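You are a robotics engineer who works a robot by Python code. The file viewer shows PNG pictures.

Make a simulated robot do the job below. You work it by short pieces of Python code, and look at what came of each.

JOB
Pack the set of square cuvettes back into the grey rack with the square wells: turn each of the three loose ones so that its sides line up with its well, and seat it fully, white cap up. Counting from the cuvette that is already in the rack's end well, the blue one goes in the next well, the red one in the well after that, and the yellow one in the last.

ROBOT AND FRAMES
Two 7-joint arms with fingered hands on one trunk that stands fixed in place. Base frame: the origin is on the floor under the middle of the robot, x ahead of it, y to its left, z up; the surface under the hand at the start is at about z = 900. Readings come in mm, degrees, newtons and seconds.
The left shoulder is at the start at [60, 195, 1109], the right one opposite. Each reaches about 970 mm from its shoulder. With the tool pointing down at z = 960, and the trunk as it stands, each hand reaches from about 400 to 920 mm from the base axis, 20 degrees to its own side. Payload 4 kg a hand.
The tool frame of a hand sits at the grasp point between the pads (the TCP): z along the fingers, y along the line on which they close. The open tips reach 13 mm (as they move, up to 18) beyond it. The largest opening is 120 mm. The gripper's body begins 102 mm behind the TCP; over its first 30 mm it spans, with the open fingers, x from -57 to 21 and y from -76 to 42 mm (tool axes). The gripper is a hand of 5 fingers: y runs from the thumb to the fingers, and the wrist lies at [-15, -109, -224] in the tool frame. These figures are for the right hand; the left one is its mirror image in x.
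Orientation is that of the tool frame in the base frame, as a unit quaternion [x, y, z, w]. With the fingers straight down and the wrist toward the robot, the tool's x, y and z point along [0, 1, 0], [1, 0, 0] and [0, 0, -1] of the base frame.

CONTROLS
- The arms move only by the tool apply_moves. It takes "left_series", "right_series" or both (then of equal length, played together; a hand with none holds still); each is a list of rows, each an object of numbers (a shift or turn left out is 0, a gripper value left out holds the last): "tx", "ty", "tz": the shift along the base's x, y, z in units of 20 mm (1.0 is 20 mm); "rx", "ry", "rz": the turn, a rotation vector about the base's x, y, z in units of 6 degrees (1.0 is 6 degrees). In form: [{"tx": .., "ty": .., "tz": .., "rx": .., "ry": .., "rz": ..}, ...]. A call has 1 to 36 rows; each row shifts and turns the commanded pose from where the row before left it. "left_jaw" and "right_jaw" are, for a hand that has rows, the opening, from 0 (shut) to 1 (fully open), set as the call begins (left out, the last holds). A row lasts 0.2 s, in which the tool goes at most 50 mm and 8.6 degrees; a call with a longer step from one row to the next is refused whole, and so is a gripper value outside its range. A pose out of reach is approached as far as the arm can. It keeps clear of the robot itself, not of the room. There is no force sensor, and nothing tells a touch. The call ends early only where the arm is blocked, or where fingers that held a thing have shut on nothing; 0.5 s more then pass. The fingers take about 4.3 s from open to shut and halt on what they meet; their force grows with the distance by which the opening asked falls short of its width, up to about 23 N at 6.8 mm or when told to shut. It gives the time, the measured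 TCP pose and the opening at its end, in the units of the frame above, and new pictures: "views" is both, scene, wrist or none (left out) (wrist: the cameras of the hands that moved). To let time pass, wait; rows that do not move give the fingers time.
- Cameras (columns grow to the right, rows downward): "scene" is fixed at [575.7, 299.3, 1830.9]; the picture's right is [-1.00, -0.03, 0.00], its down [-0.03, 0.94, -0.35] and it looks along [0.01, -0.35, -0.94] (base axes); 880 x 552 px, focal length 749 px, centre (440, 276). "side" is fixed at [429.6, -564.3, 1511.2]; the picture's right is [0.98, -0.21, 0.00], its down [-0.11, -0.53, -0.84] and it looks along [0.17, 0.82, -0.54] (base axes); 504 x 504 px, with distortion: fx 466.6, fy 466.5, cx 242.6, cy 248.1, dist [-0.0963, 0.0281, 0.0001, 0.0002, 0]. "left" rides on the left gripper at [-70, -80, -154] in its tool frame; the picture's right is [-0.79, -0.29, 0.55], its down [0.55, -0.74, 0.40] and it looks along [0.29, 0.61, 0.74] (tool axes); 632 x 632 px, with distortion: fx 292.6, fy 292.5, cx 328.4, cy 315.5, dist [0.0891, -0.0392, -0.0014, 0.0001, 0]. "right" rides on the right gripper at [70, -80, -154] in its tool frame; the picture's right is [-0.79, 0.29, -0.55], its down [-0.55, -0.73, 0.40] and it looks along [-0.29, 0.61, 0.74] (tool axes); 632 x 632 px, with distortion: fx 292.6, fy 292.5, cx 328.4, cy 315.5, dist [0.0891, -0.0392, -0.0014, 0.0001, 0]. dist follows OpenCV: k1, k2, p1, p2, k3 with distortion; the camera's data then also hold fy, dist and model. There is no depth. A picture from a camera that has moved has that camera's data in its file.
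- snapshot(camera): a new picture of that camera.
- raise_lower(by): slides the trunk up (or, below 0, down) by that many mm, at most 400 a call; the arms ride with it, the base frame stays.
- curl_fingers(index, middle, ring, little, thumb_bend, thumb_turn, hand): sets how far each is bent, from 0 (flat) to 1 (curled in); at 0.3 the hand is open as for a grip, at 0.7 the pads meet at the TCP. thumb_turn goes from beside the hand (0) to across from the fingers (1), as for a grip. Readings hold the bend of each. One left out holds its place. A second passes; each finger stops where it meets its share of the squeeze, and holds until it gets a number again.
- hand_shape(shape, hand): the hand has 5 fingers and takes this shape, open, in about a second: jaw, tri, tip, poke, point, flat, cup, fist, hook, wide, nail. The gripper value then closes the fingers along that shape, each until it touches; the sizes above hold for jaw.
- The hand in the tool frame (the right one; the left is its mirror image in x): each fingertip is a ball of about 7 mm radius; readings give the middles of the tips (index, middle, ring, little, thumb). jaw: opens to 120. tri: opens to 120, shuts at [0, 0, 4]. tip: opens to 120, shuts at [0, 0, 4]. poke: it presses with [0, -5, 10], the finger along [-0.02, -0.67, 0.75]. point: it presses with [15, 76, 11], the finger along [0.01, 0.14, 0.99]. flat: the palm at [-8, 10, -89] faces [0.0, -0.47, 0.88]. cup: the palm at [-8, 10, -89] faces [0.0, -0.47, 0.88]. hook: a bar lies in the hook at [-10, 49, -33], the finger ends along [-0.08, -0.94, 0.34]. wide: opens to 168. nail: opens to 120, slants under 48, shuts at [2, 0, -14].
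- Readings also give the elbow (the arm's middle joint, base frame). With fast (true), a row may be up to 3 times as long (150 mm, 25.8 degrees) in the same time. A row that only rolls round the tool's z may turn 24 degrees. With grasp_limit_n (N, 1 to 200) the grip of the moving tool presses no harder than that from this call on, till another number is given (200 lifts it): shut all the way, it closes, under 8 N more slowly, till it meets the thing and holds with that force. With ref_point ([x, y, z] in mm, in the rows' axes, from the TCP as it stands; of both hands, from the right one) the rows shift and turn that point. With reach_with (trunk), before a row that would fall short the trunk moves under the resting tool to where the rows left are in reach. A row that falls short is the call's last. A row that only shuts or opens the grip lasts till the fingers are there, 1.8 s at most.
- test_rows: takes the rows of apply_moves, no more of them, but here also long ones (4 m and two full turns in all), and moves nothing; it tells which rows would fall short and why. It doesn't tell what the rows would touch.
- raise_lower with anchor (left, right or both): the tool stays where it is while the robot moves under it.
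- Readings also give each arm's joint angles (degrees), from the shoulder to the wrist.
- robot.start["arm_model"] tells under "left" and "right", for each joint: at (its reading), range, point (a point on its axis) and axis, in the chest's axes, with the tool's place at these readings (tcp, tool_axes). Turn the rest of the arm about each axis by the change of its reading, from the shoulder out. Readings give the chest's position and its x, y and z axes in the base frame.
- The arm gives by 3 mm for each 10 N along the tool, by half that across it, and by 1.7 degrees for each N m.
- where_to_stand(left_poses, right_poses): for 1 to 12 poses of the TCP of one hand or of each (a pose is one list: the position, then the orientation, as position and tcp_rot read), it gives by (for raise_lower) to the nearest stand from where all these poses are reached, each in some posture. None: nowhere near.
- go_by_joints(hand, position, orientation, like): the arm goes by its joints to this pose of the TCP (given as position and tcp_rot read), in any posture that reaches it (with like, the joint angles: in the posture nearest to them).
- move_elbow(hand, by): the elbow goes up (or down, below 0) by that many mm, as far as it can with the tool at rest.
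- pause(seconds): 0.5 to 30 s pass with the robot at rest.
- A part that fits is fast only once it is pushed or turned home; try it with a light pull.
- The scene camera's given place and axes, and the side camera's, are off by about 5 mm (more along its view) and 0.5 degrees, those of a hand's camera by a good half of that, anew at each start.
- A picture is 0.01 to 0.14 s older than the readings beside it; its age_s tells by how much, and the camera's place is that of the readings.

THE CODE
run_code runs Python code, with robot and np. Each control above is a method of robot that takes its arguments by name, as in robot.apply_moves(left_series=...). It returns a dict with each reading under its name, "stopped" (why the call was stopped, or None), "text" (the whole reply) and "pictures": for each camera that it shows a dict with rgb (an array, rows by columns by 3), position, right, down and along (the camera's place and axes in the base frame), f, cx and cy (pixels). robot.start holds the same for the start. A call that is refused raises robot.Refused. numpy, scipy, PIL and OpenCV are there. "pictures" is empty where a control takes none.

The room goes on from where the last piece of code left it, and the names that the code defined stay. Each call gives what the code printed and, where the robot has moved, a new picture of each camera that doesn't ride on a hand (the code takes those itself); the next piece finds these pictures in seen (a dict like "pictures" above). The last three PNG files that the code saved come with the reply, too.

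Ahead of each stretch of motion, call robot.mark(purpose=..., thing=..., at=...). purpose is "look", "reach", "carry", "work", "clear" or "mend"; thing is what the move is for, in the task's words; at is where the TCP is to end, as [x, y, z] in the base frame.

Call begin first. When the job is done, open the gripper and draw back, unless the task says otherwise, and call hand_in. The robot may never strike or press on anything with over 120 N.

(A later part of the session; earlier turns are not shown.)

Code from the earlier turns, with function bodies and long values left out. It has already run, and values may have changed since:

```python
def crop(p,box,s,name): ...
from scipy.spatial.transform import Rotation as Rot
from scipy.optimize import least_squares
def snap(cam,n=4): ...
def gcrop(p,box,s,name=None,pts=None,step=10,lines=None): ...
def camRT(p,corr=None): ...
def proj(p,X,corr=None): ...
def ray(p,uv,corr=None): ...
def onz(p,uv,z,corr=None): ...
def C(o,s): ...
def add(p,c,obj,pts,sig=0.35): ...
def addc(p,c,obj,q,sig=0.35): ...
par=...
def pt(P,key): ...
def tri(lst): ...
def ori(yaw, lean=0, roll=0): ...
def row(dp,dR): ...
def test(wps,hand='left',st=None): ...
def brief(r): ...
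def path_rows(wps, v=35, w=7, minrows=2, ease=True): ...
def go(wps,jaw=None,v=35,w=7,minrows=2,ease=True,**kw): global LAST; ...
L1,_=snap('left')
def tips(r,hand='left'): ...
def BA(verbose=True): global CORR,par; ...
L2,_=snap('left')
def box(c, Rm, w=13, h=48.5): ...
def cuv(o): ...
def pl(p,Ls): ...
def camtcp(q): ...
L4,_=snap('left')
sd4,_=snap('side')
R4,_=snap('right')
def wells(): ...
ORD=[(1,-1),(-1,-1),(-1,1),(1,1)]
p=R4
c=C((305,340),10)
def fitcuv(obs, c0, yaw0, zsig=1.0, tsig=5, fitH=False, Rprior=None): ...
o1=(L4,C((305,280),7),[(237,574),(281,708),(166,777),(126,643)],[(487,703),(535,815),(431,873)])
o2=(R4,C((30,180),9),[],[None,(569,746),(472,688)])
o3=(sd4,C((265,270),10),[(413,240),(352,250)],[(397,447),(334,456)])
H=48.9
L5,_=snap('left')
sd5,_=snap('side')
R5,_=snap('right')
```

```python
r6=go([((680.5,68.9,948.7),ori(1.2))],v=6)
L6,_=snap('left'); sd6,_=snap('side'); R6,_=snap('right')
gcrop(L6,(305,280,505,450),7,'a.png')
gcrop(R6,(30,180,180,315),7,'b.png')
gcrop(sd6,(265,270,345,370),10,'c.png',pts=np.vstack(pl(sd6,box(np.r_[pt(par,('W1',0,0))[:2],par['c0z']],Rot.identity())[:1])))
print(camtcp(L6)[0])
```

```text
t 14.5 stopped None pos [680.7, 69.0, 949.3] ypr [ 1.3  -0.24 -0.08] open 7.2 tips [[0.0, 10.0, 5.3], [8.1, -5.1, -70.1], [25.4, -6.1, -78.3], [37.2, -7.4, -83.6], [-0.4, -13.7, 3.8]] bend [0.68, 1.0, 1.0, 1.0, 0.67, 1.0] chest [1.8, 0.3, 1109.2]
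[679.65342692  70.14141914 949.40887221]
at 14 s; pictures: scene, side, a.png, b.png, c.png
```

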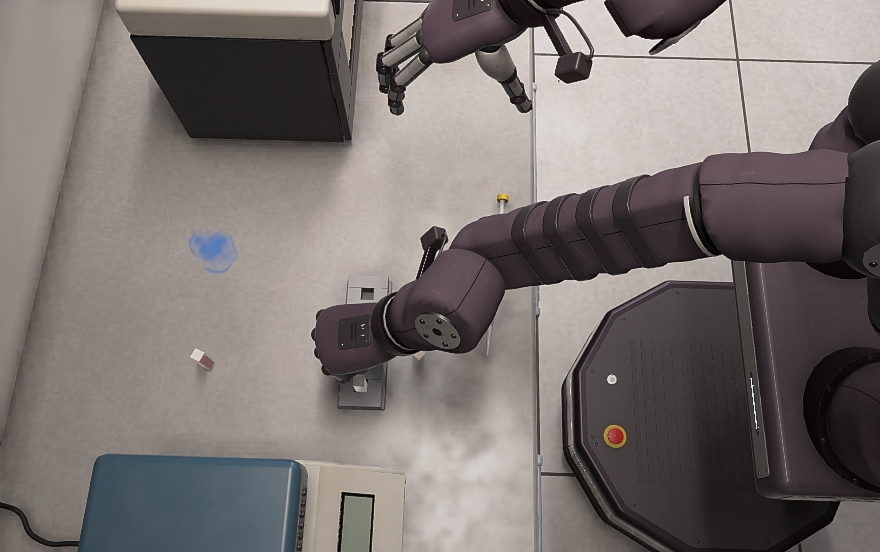

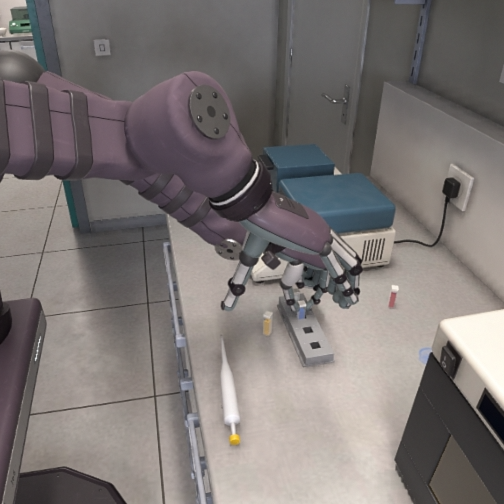

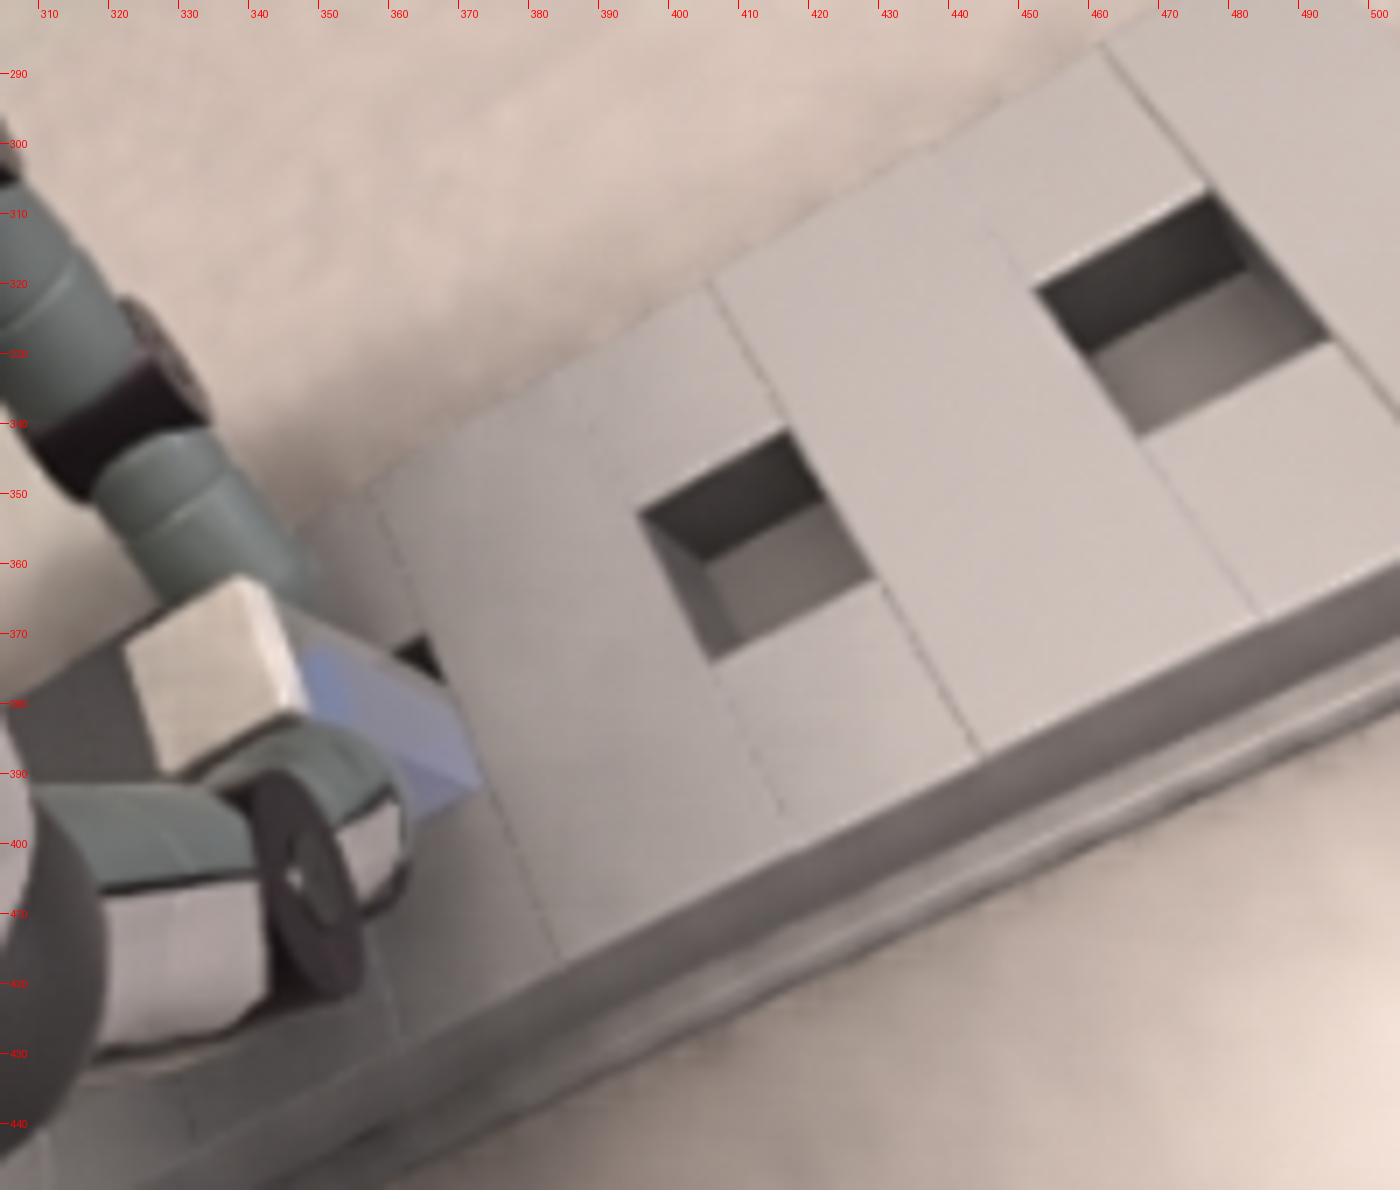

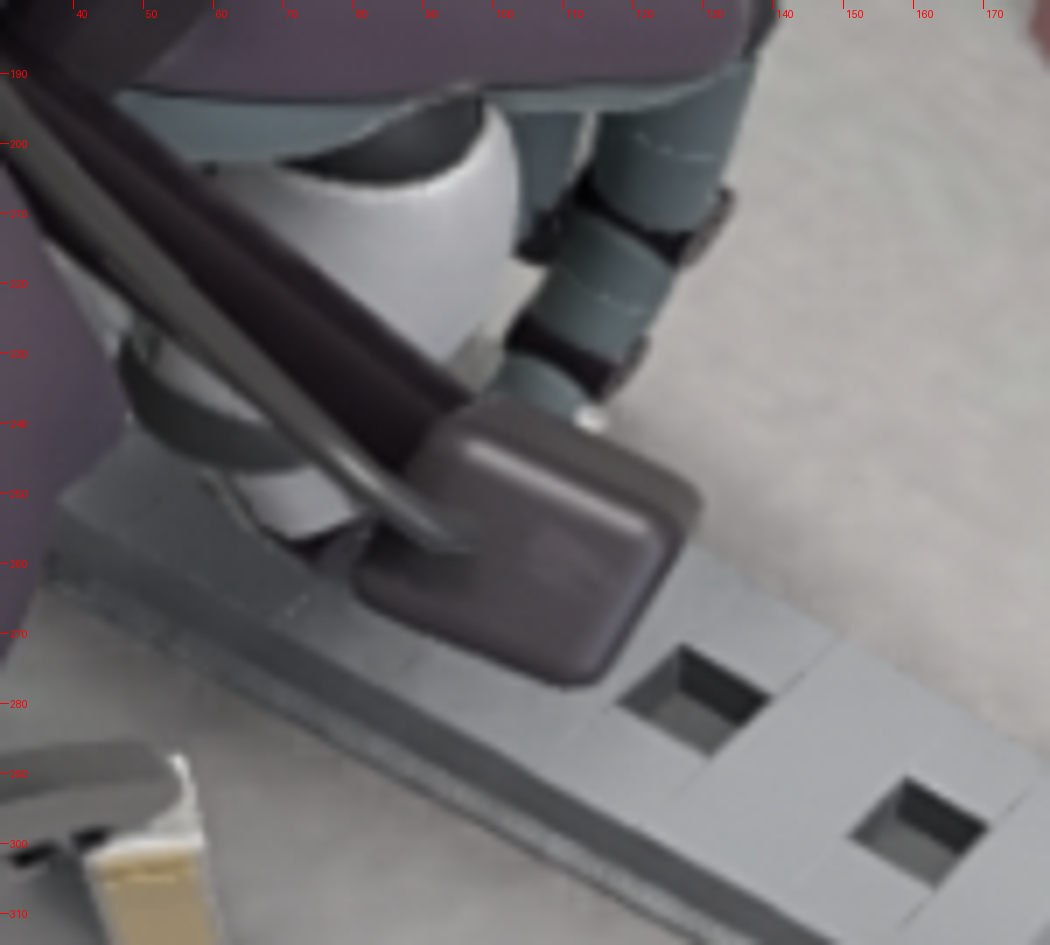

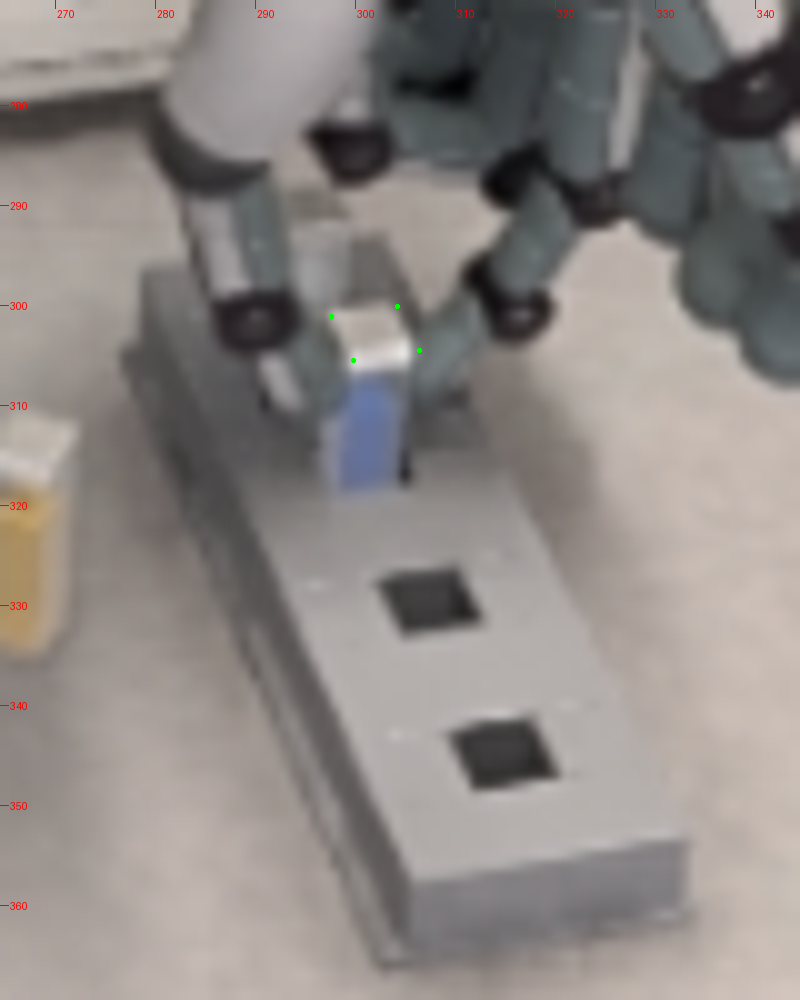

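```python
robot.mark(purpose='clear',thing='blue cuvette',at=[680,69,990])
r=robot.apply_moves(left_series=[{}],left_jaw=0.26); LAST=r; brief(r)
L7,_=snap('left'); gcrop(L7,(305,280,505,450),5,'a.png')
for lean in (6,8):
    print(test([((680.5,68.9,990),ori(1.2)),((865,85,995),ori(-23.3,lean)),((878,84,980),ori(-23.3,lean)),((878,84,944),ori(-23.3,lean)),((878,84,985),ori(-23.3,lean)),((700,35,1005),ori(0,lean)),((680,31,949),ori(0,lean))],st=LAST))
print(r['left_elbow'],r['left_joint angles'])
```

```text
t 16.1 stopped None pos [680.8, 69.0, 949.4] ypr [ 1.38 -0.32 -0.  ] open 31.9 tips [[0.4, 22.9, 5.2], [8.8, -6.5, -56.5], [24.5, -10.5, -66.0], [36.8, -11.7, -74.5], [-0.5, -24.0, 4.2]] bend [0.59, 0.93, 0.95, 0.96, 0.59, 1.0] chest [1.8, 0.3, 1109.2]
every row is in reach
left fingertips at the last pose, as now bent (base frame): [[703.0, 32.0, 946.0], [667.0, 41.0, 1003.0], [663.0, 56.0, 1013.0], [661.0, 69.0, 1021.0], [656.0, 32.0, 942.0]]
every row is in reach
left fingertips at the last pose, as now bent (base frame): [[703.0, 32.0, 947.0], [665.0, 41.0, 1003.0], [661.0, 56.0, 1012.0], [659.0, 69.0, 1020.0], [656.0, 32.0, 941.0]]
[266.6, 70.1, 1369.4] [-50.6, 50.5, -42.0, 99.8, -9.3, 10.5, 31.8]
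at 16 s; pictures: scene, side, a.png
```

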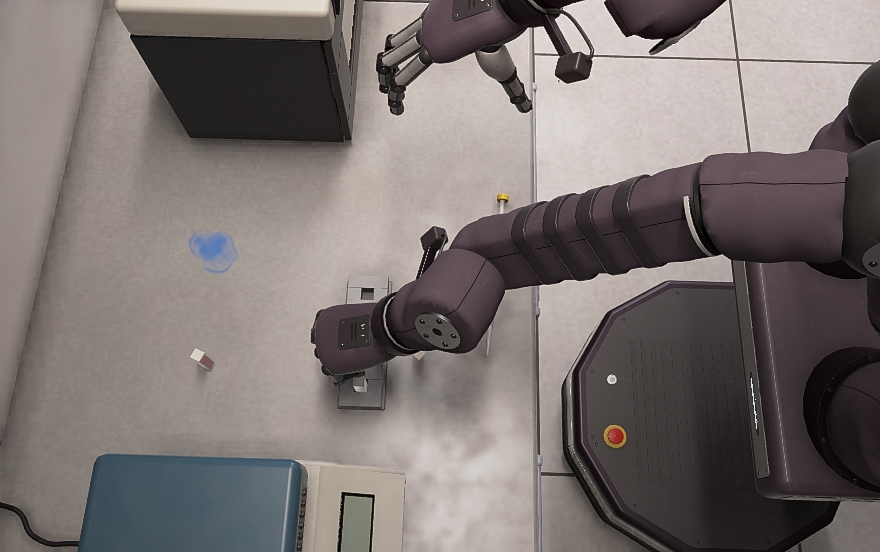

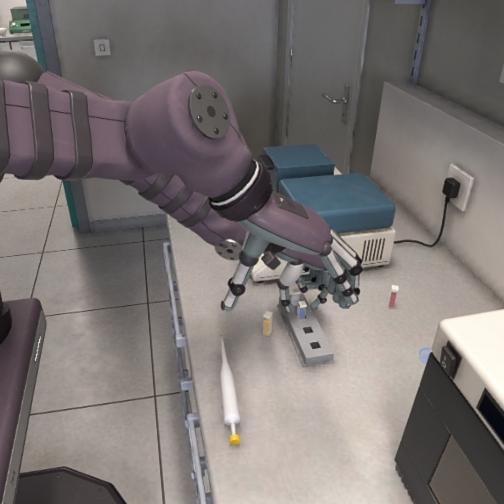

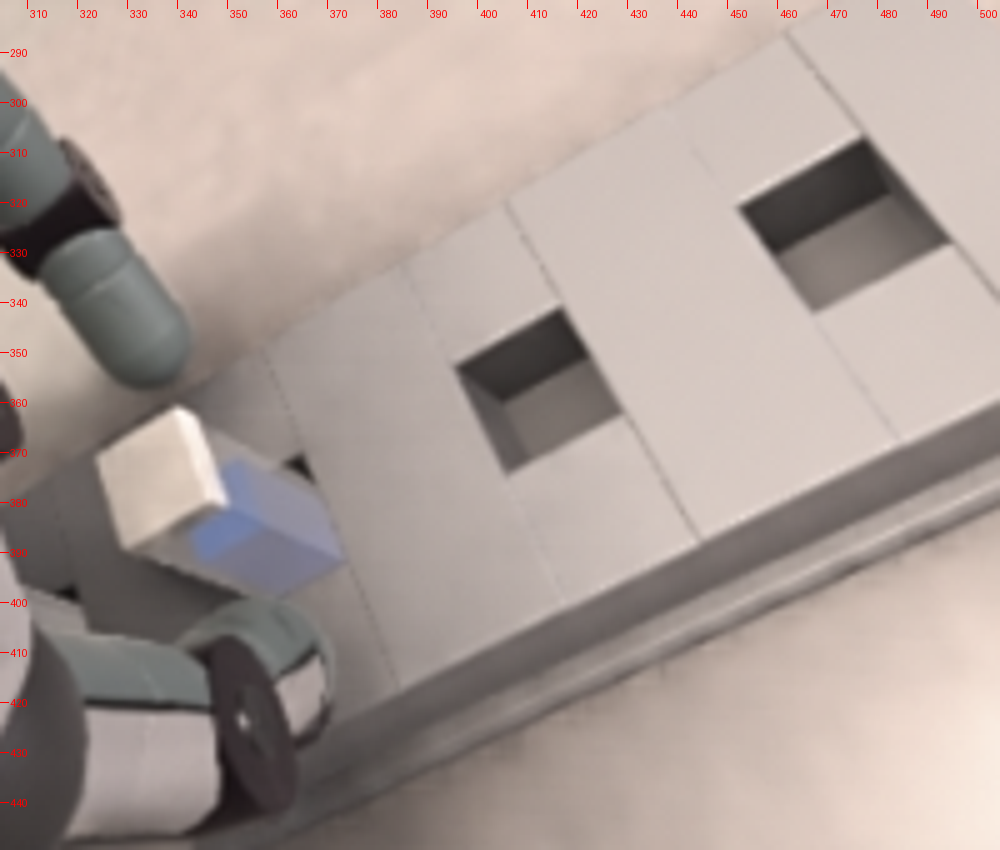

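```python
robot.mark(purpose='reach',thing='red cuvette',at=[879,84,943])
r8=go([((680.5,68.9,978),ori(1.2)),((700,70,998),ori(-1,1)),((860,83,995),ori(-22,7)),((879,84,972),ori(-23.3,7))],v=24,w=6)
L8,_=snap('left'); sd8,_=snap('side'); R8,_=snap('right')
gcrop(L8,(305,330,415,440),9,'a.png',pts=np.vstack(pl(L8,cuv('cr'))))
gcrop(R8,(5,100,225,340),5,'b.png')
gcrop(sd8,(360,245,430,320),12,'c.png',pts=proj(sd8,tips(r8)[[0,4]],CORR['side']))
print(camtcp(L8)[0],r8['left_elbow'])
```

```text
t 19.3 stopped None pos [878.5, 84.9, 971.7] ypr [-23.22  -7.06  -0.12] open 31.9 tips [[0.4, 22.9, 5.2], [8.8, -6.5, -56.5], [24.5, -10.5, -66.0], [36.8, -11.7, -74.5], [-0.5, -24.0, 4.2]] bend [0.59, 0.93, 0.95, 0.96, 0.59, 1.0] chest [3.1, 0.3, 1107.3]
[878.67947507  84.20510092 970.21084656] [395.1, 178.3, 1218.1]
at 19 s; pictures: scene, side, a.png, b.png, c.png
```

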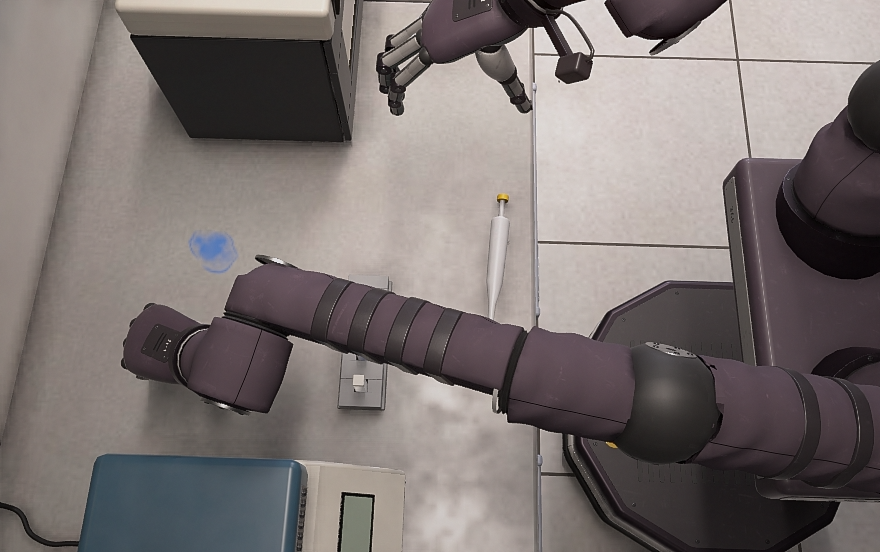

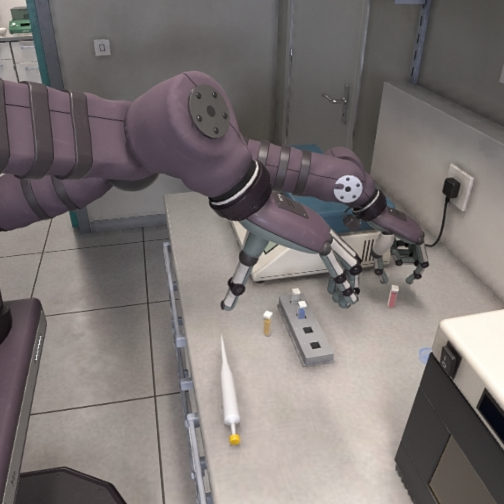

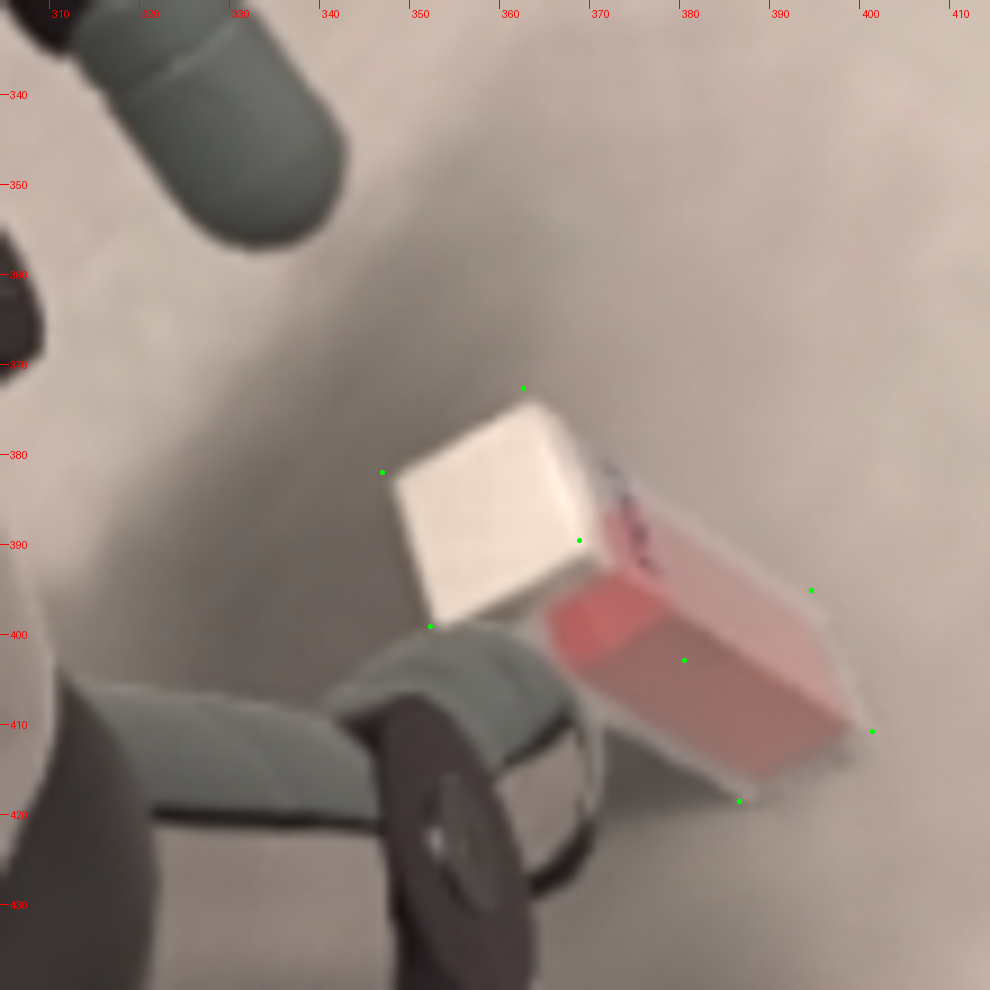

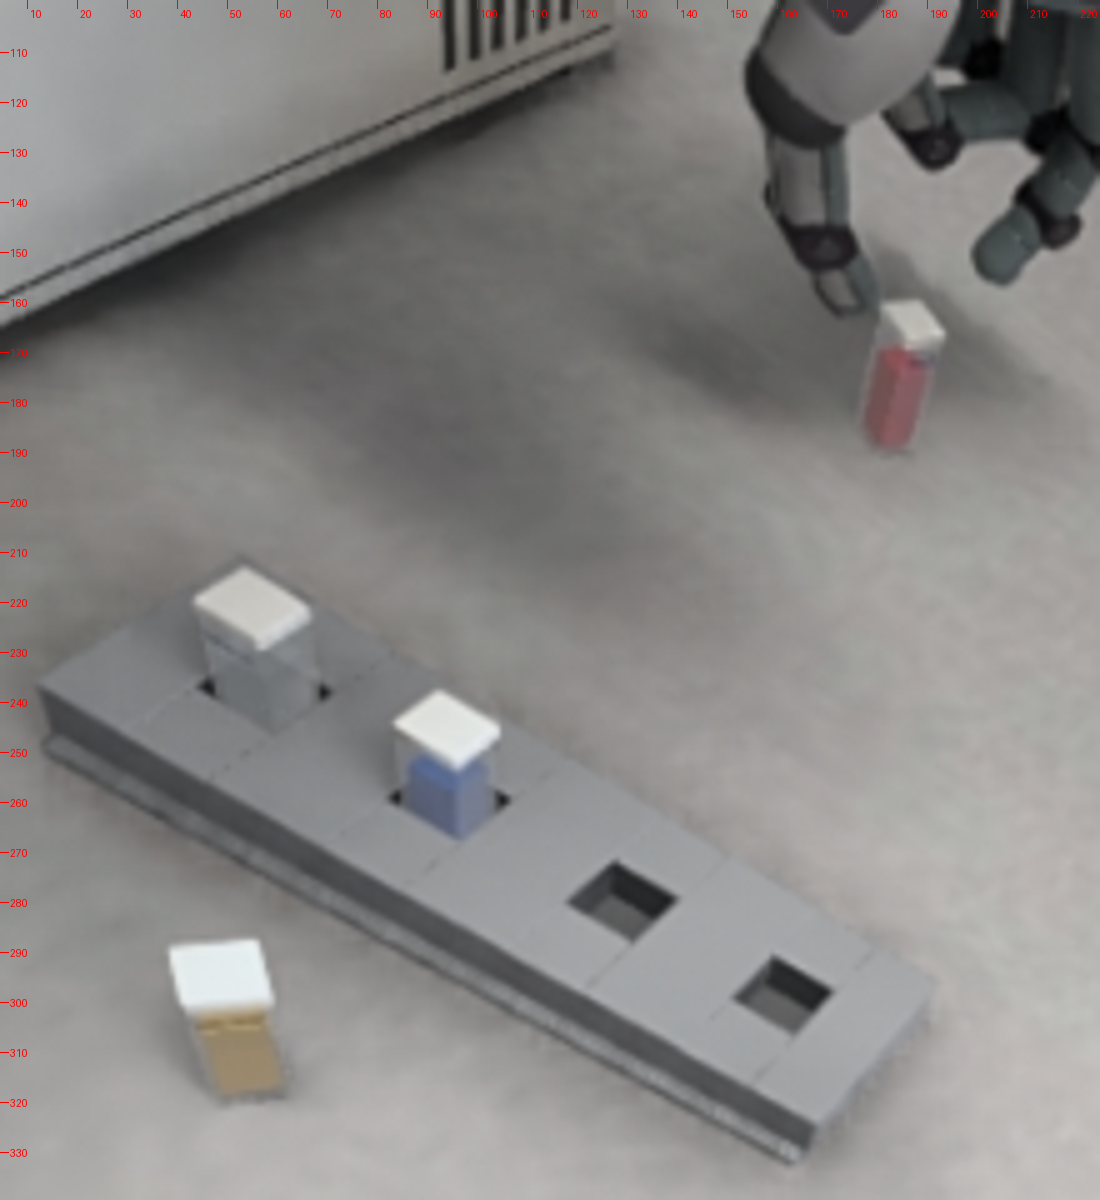

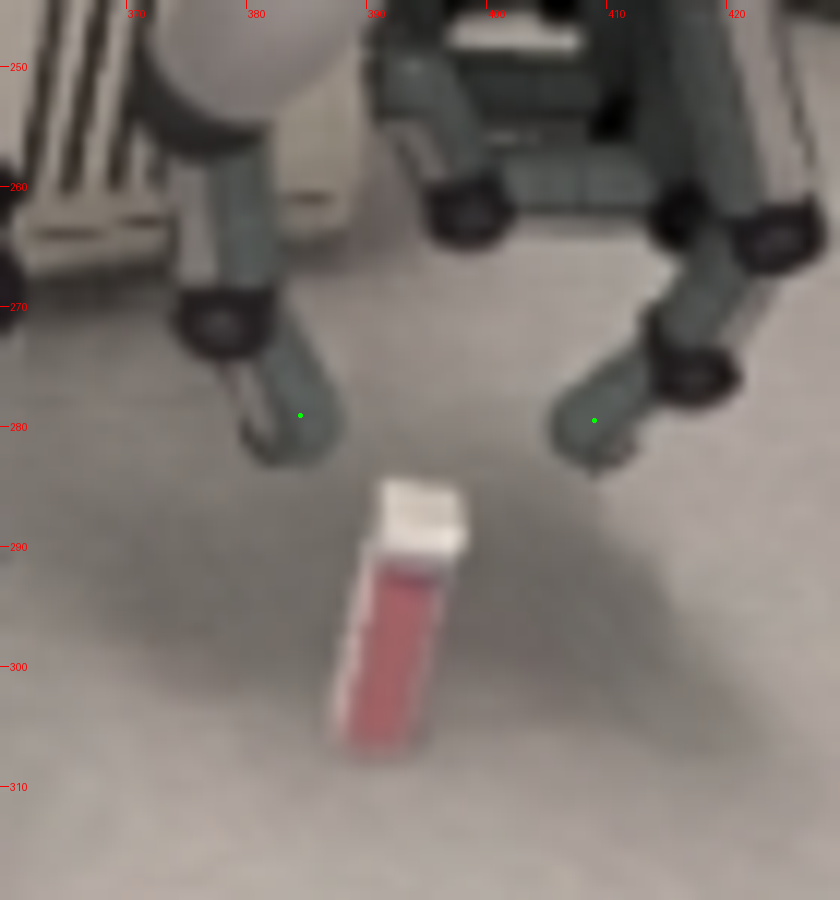

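```python
o1=(L8,C((305,330),9),[(533,399),(585,547),(438,628),(393,478)],[(822,598),(872,735),(750,803)])
x,f=fitcuv([o1],pt(par,('cr',0,0))-[0,0,.7],-23,.3,.01)
t,Rt=camtcp(L8); print(Rot.from_euler('z',23.3,degrees=True).apply(x[:3]-t))
```

```text
top [878.04  84.49 947.82] foot [878.04  84.48 898.92] tilt rx,ry [-0. -0.] yaw -24.04 H 48.9 rms 0.57
[-6.94994213e-01  5.53714287e-03 -2.23905560e+01]
at 19 s; pictures: none, as the robot has not moved
```

```python
r9=go([((879.1,83.9,944),ori(-23.8,7))],v=10)
L9,_=snap('left'); sd9,_=snap('side')
gcrop(L9,(305,340,405,440),10,'a.png',pts=proj(L9,tips(r9)[[0,4]],CORR['left']))
gcrop(sd9,(360,245,430,320),12,'c.png',pts=proj(sd9,tips(r9)[[0,4]],CORR['side']))
print(camtcp(L9)[0])
```

```text
t 20.7 stopped None pos [877.9, 84.9, 943.3] ypr [-23.69  -7.    -0.19] open 31.9 tips [[0.4, 22.9, 5.2], [8.8, -6.5, -56.5], [24.5, -10.5, -66.0], [36.8, -11.7, -74.5], [-0.5, -24.0, 4.2]] bend [0.59, 0.93, 0.95, 0.96, 0.59, 1.0] chest [3.2, 0.3, 1107.3]
[878.8830368   84.57774869 943.49564574]
at 21 s; pictures: scene, side, a.png, c.png
```

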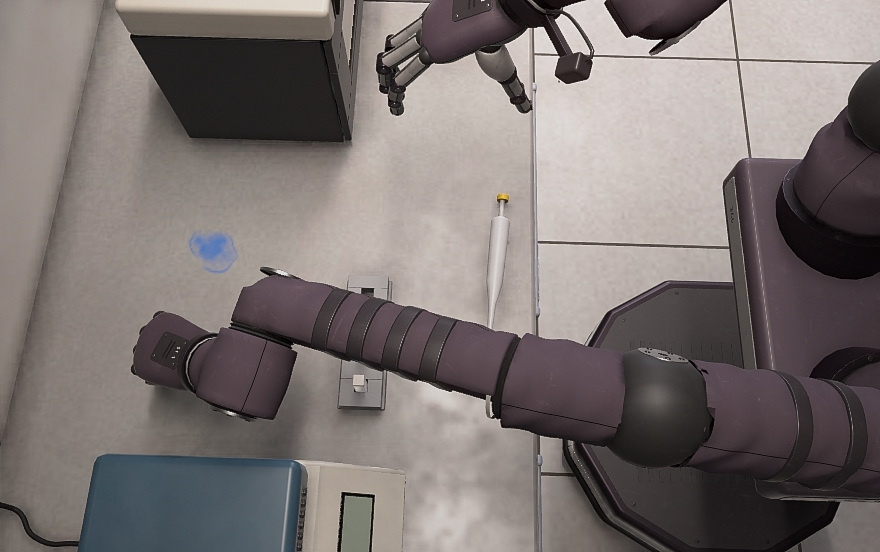

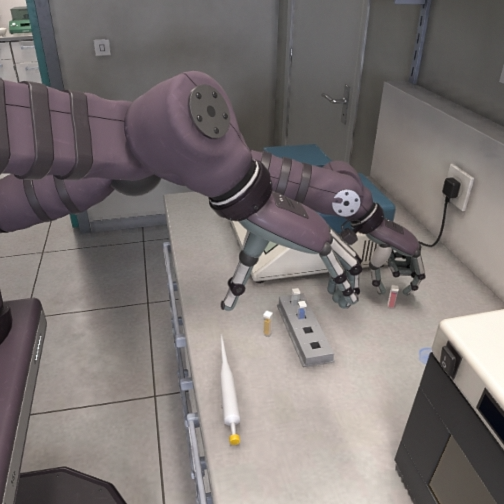

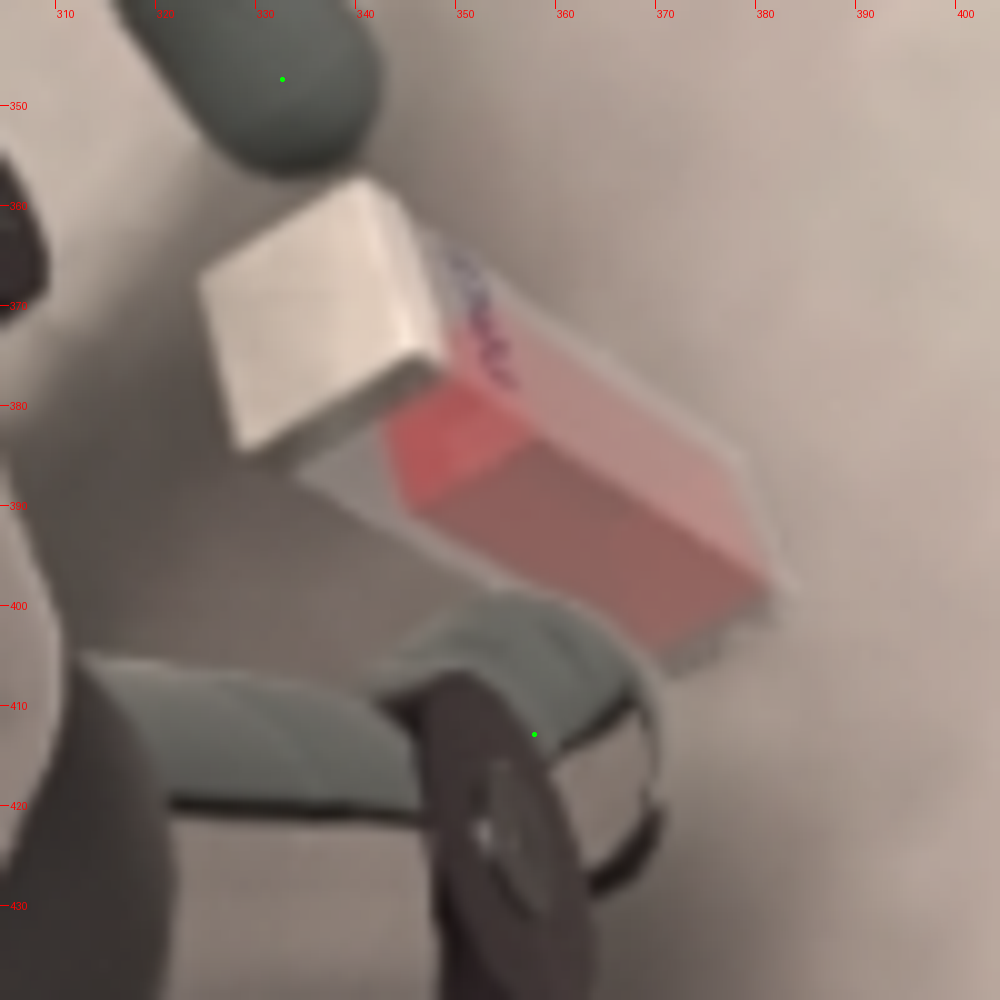

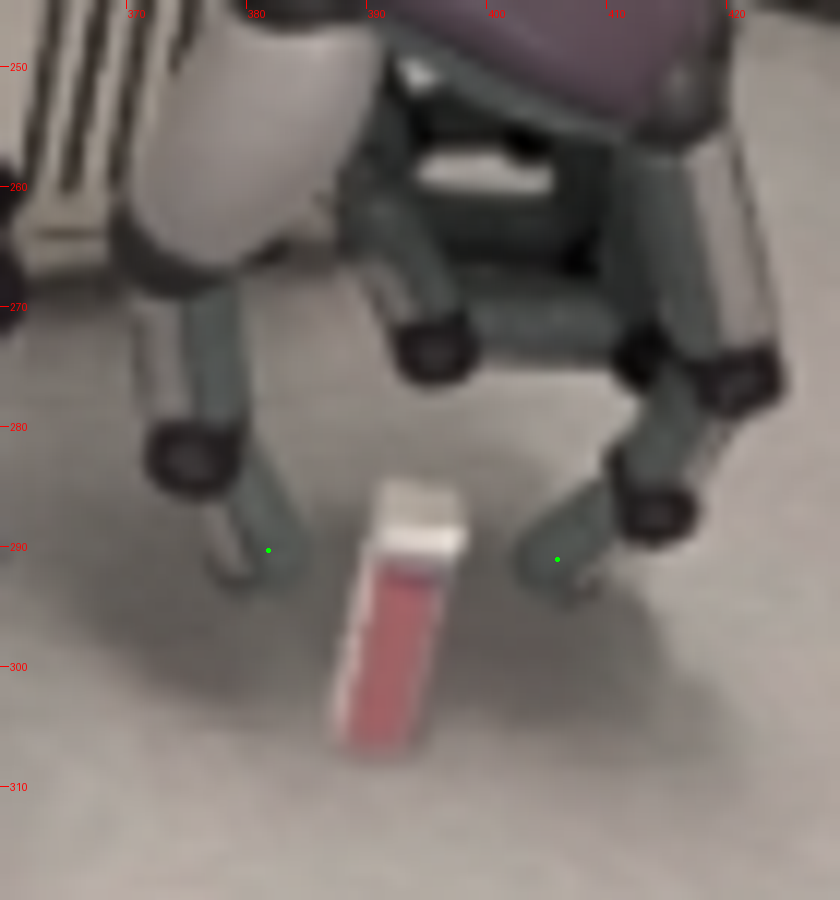

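```python
r10=robot.apply_moves(left_series=[{}],left_jaw=0,grasp_limit_n=7); LAST=r10; brief(r10)
L10,_=snap('left'); sd10,_=snap('side')
gcrop(L10,(305,340,405,440),10,'a.png')
gcrop(sd10,(360,245,430,320),12,'c.png')
```

```text
t 22.6 stopped None pos [878.0, 84.7, 943.2] ypr [-23.69  -7.    -0.19] open 6.9 tips [[-0.3, 10.0, 5.3], [7.5, -6.9, -64.9], [23.9, -8.9, -72.4], [37.7, -10.3, -80.2], [-0.1, -12.6, 4.2]] bend [0.67, 0.97, 0.99, 1.0, 0.67, 1.0] chest [3.1, 0.3, 1107.3]
at 23 s; pictures: scene, side, a.png, c.png
```

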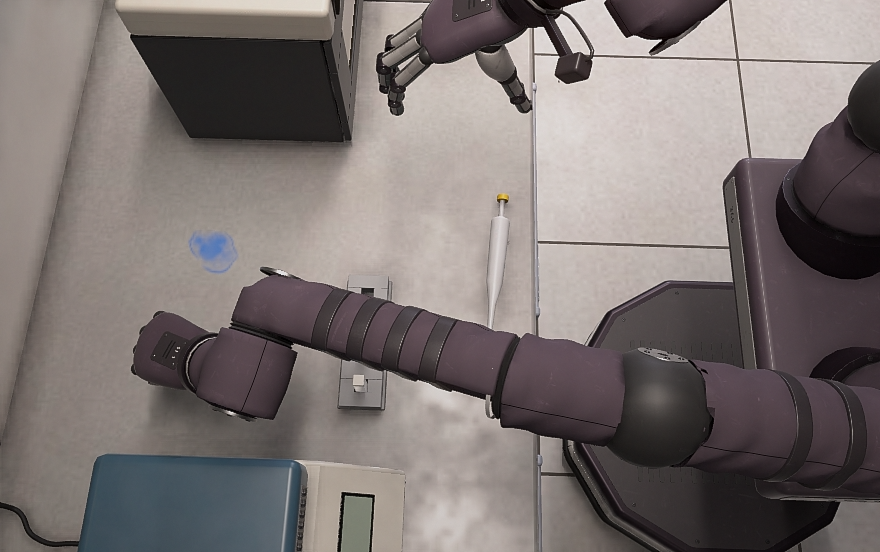

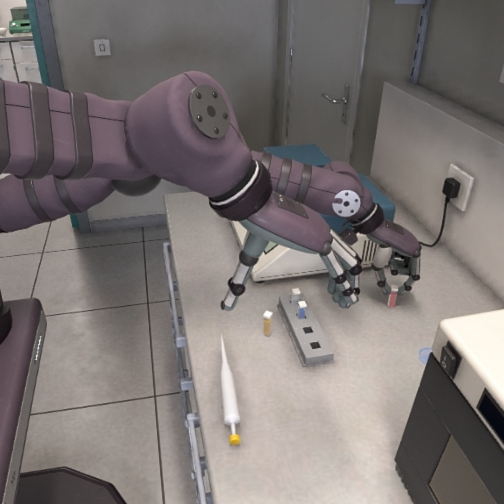

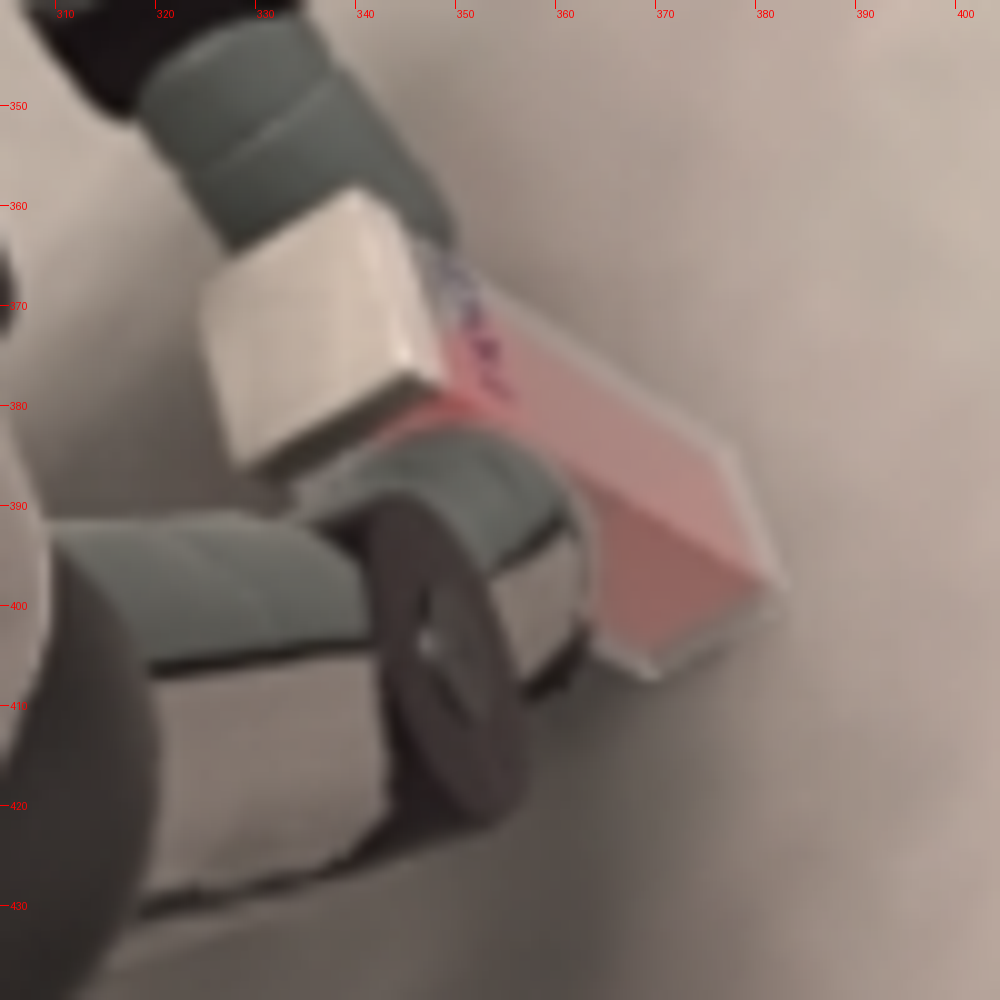

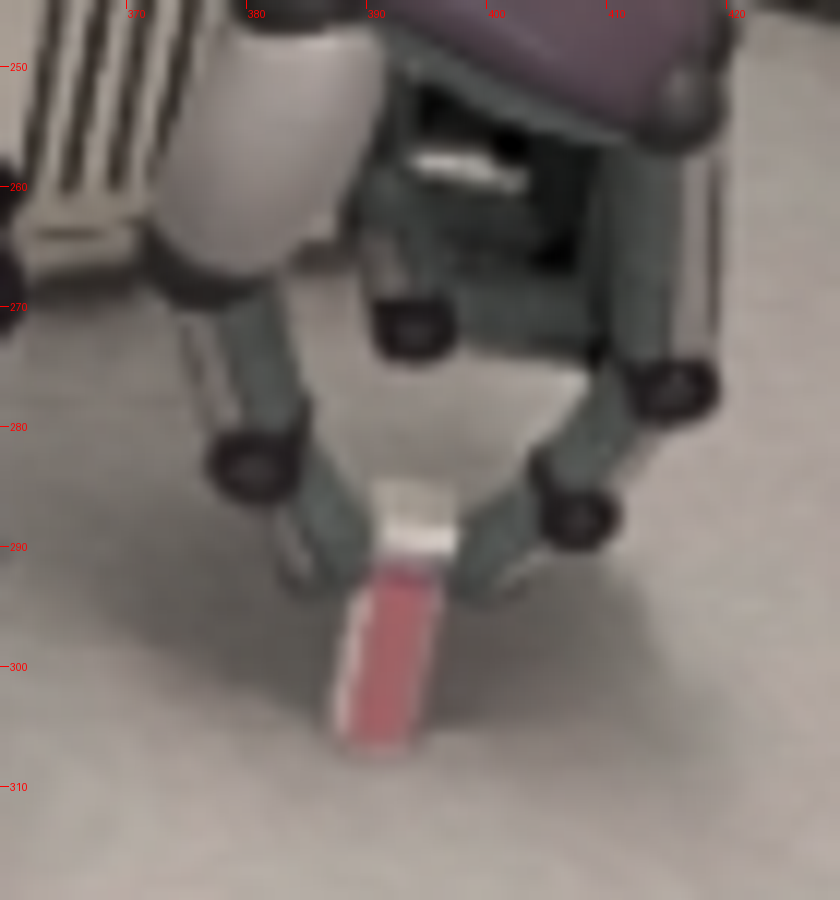

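```python
c=C((305,340),10)
fitcuv([(L9,c,[(360,174),(409,350),(240,453),(199,278)],[(745,455),(800,590),(672,680)])],pt(par,('cr',0,0)),-23,.3)
fitcuv([(L10,c,[(353,186),(402,369),(237,472),(195,296)],[(735,448),(792,590),(652,682)])],pt(par,('cr',0,0)),-23,.3)
robot.mark(purpose='carry',thing='red cuvette',at=[680,30,949])
r11=go([((878,84,965),ori(-23.8,7)),((850,77,990),ori(-20,7)),((700,33,990),ori(-1,5.5)),((680.1,30.4,982),ori(0,5.5)),((680.1,30.4,971.5),ori(0,5.5))],v=22,w=6)
L11,_=snap('left'); sd11,_=snap('side'); R11,_=snap('right')
gcrop(L11,(305,280,505,450),7,'a.png')
gcrop(R11,(60,200,210,335),8,'b.png')
gcrop(sd11,(265,270,345,370),10,'c.png')
print(camtcp(L11)[0])
```

```text
top [878.86  84.75 948.39] foot [878.2   84.32 899.5 ] tilt rx,ry [-0.5   0.77] yaw -23.63 H 48.9 rms 1.38
top [878.43  85.46 948.42] foot [879.16  84.59 899.53] tilt rx,ry [-1.01 -0.85] yaw -23.98 H 48.9 rms 1.04
t 26.0 stopped None pos [679.5, 30.2, 972.2] ypr [ 0.   -5.84  0.  ] open 6.1 tips [[-0.3, 10.0, 5.3], [7.5, -5.7, -69.6], [24.1, -6.1, -78.4], [37.9, -6.8, -84.4], [-0.1, -12.6, 4.2]] bend [0.68, 1.0, 1.0, 1.0, 0.67, 1.0] chest [1.4, -1.3, 1108.5]
[677.93838003  30.26081961 971.88707119]
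at 26 s; pictures: scene, side, a.png, b.png, c.png
```

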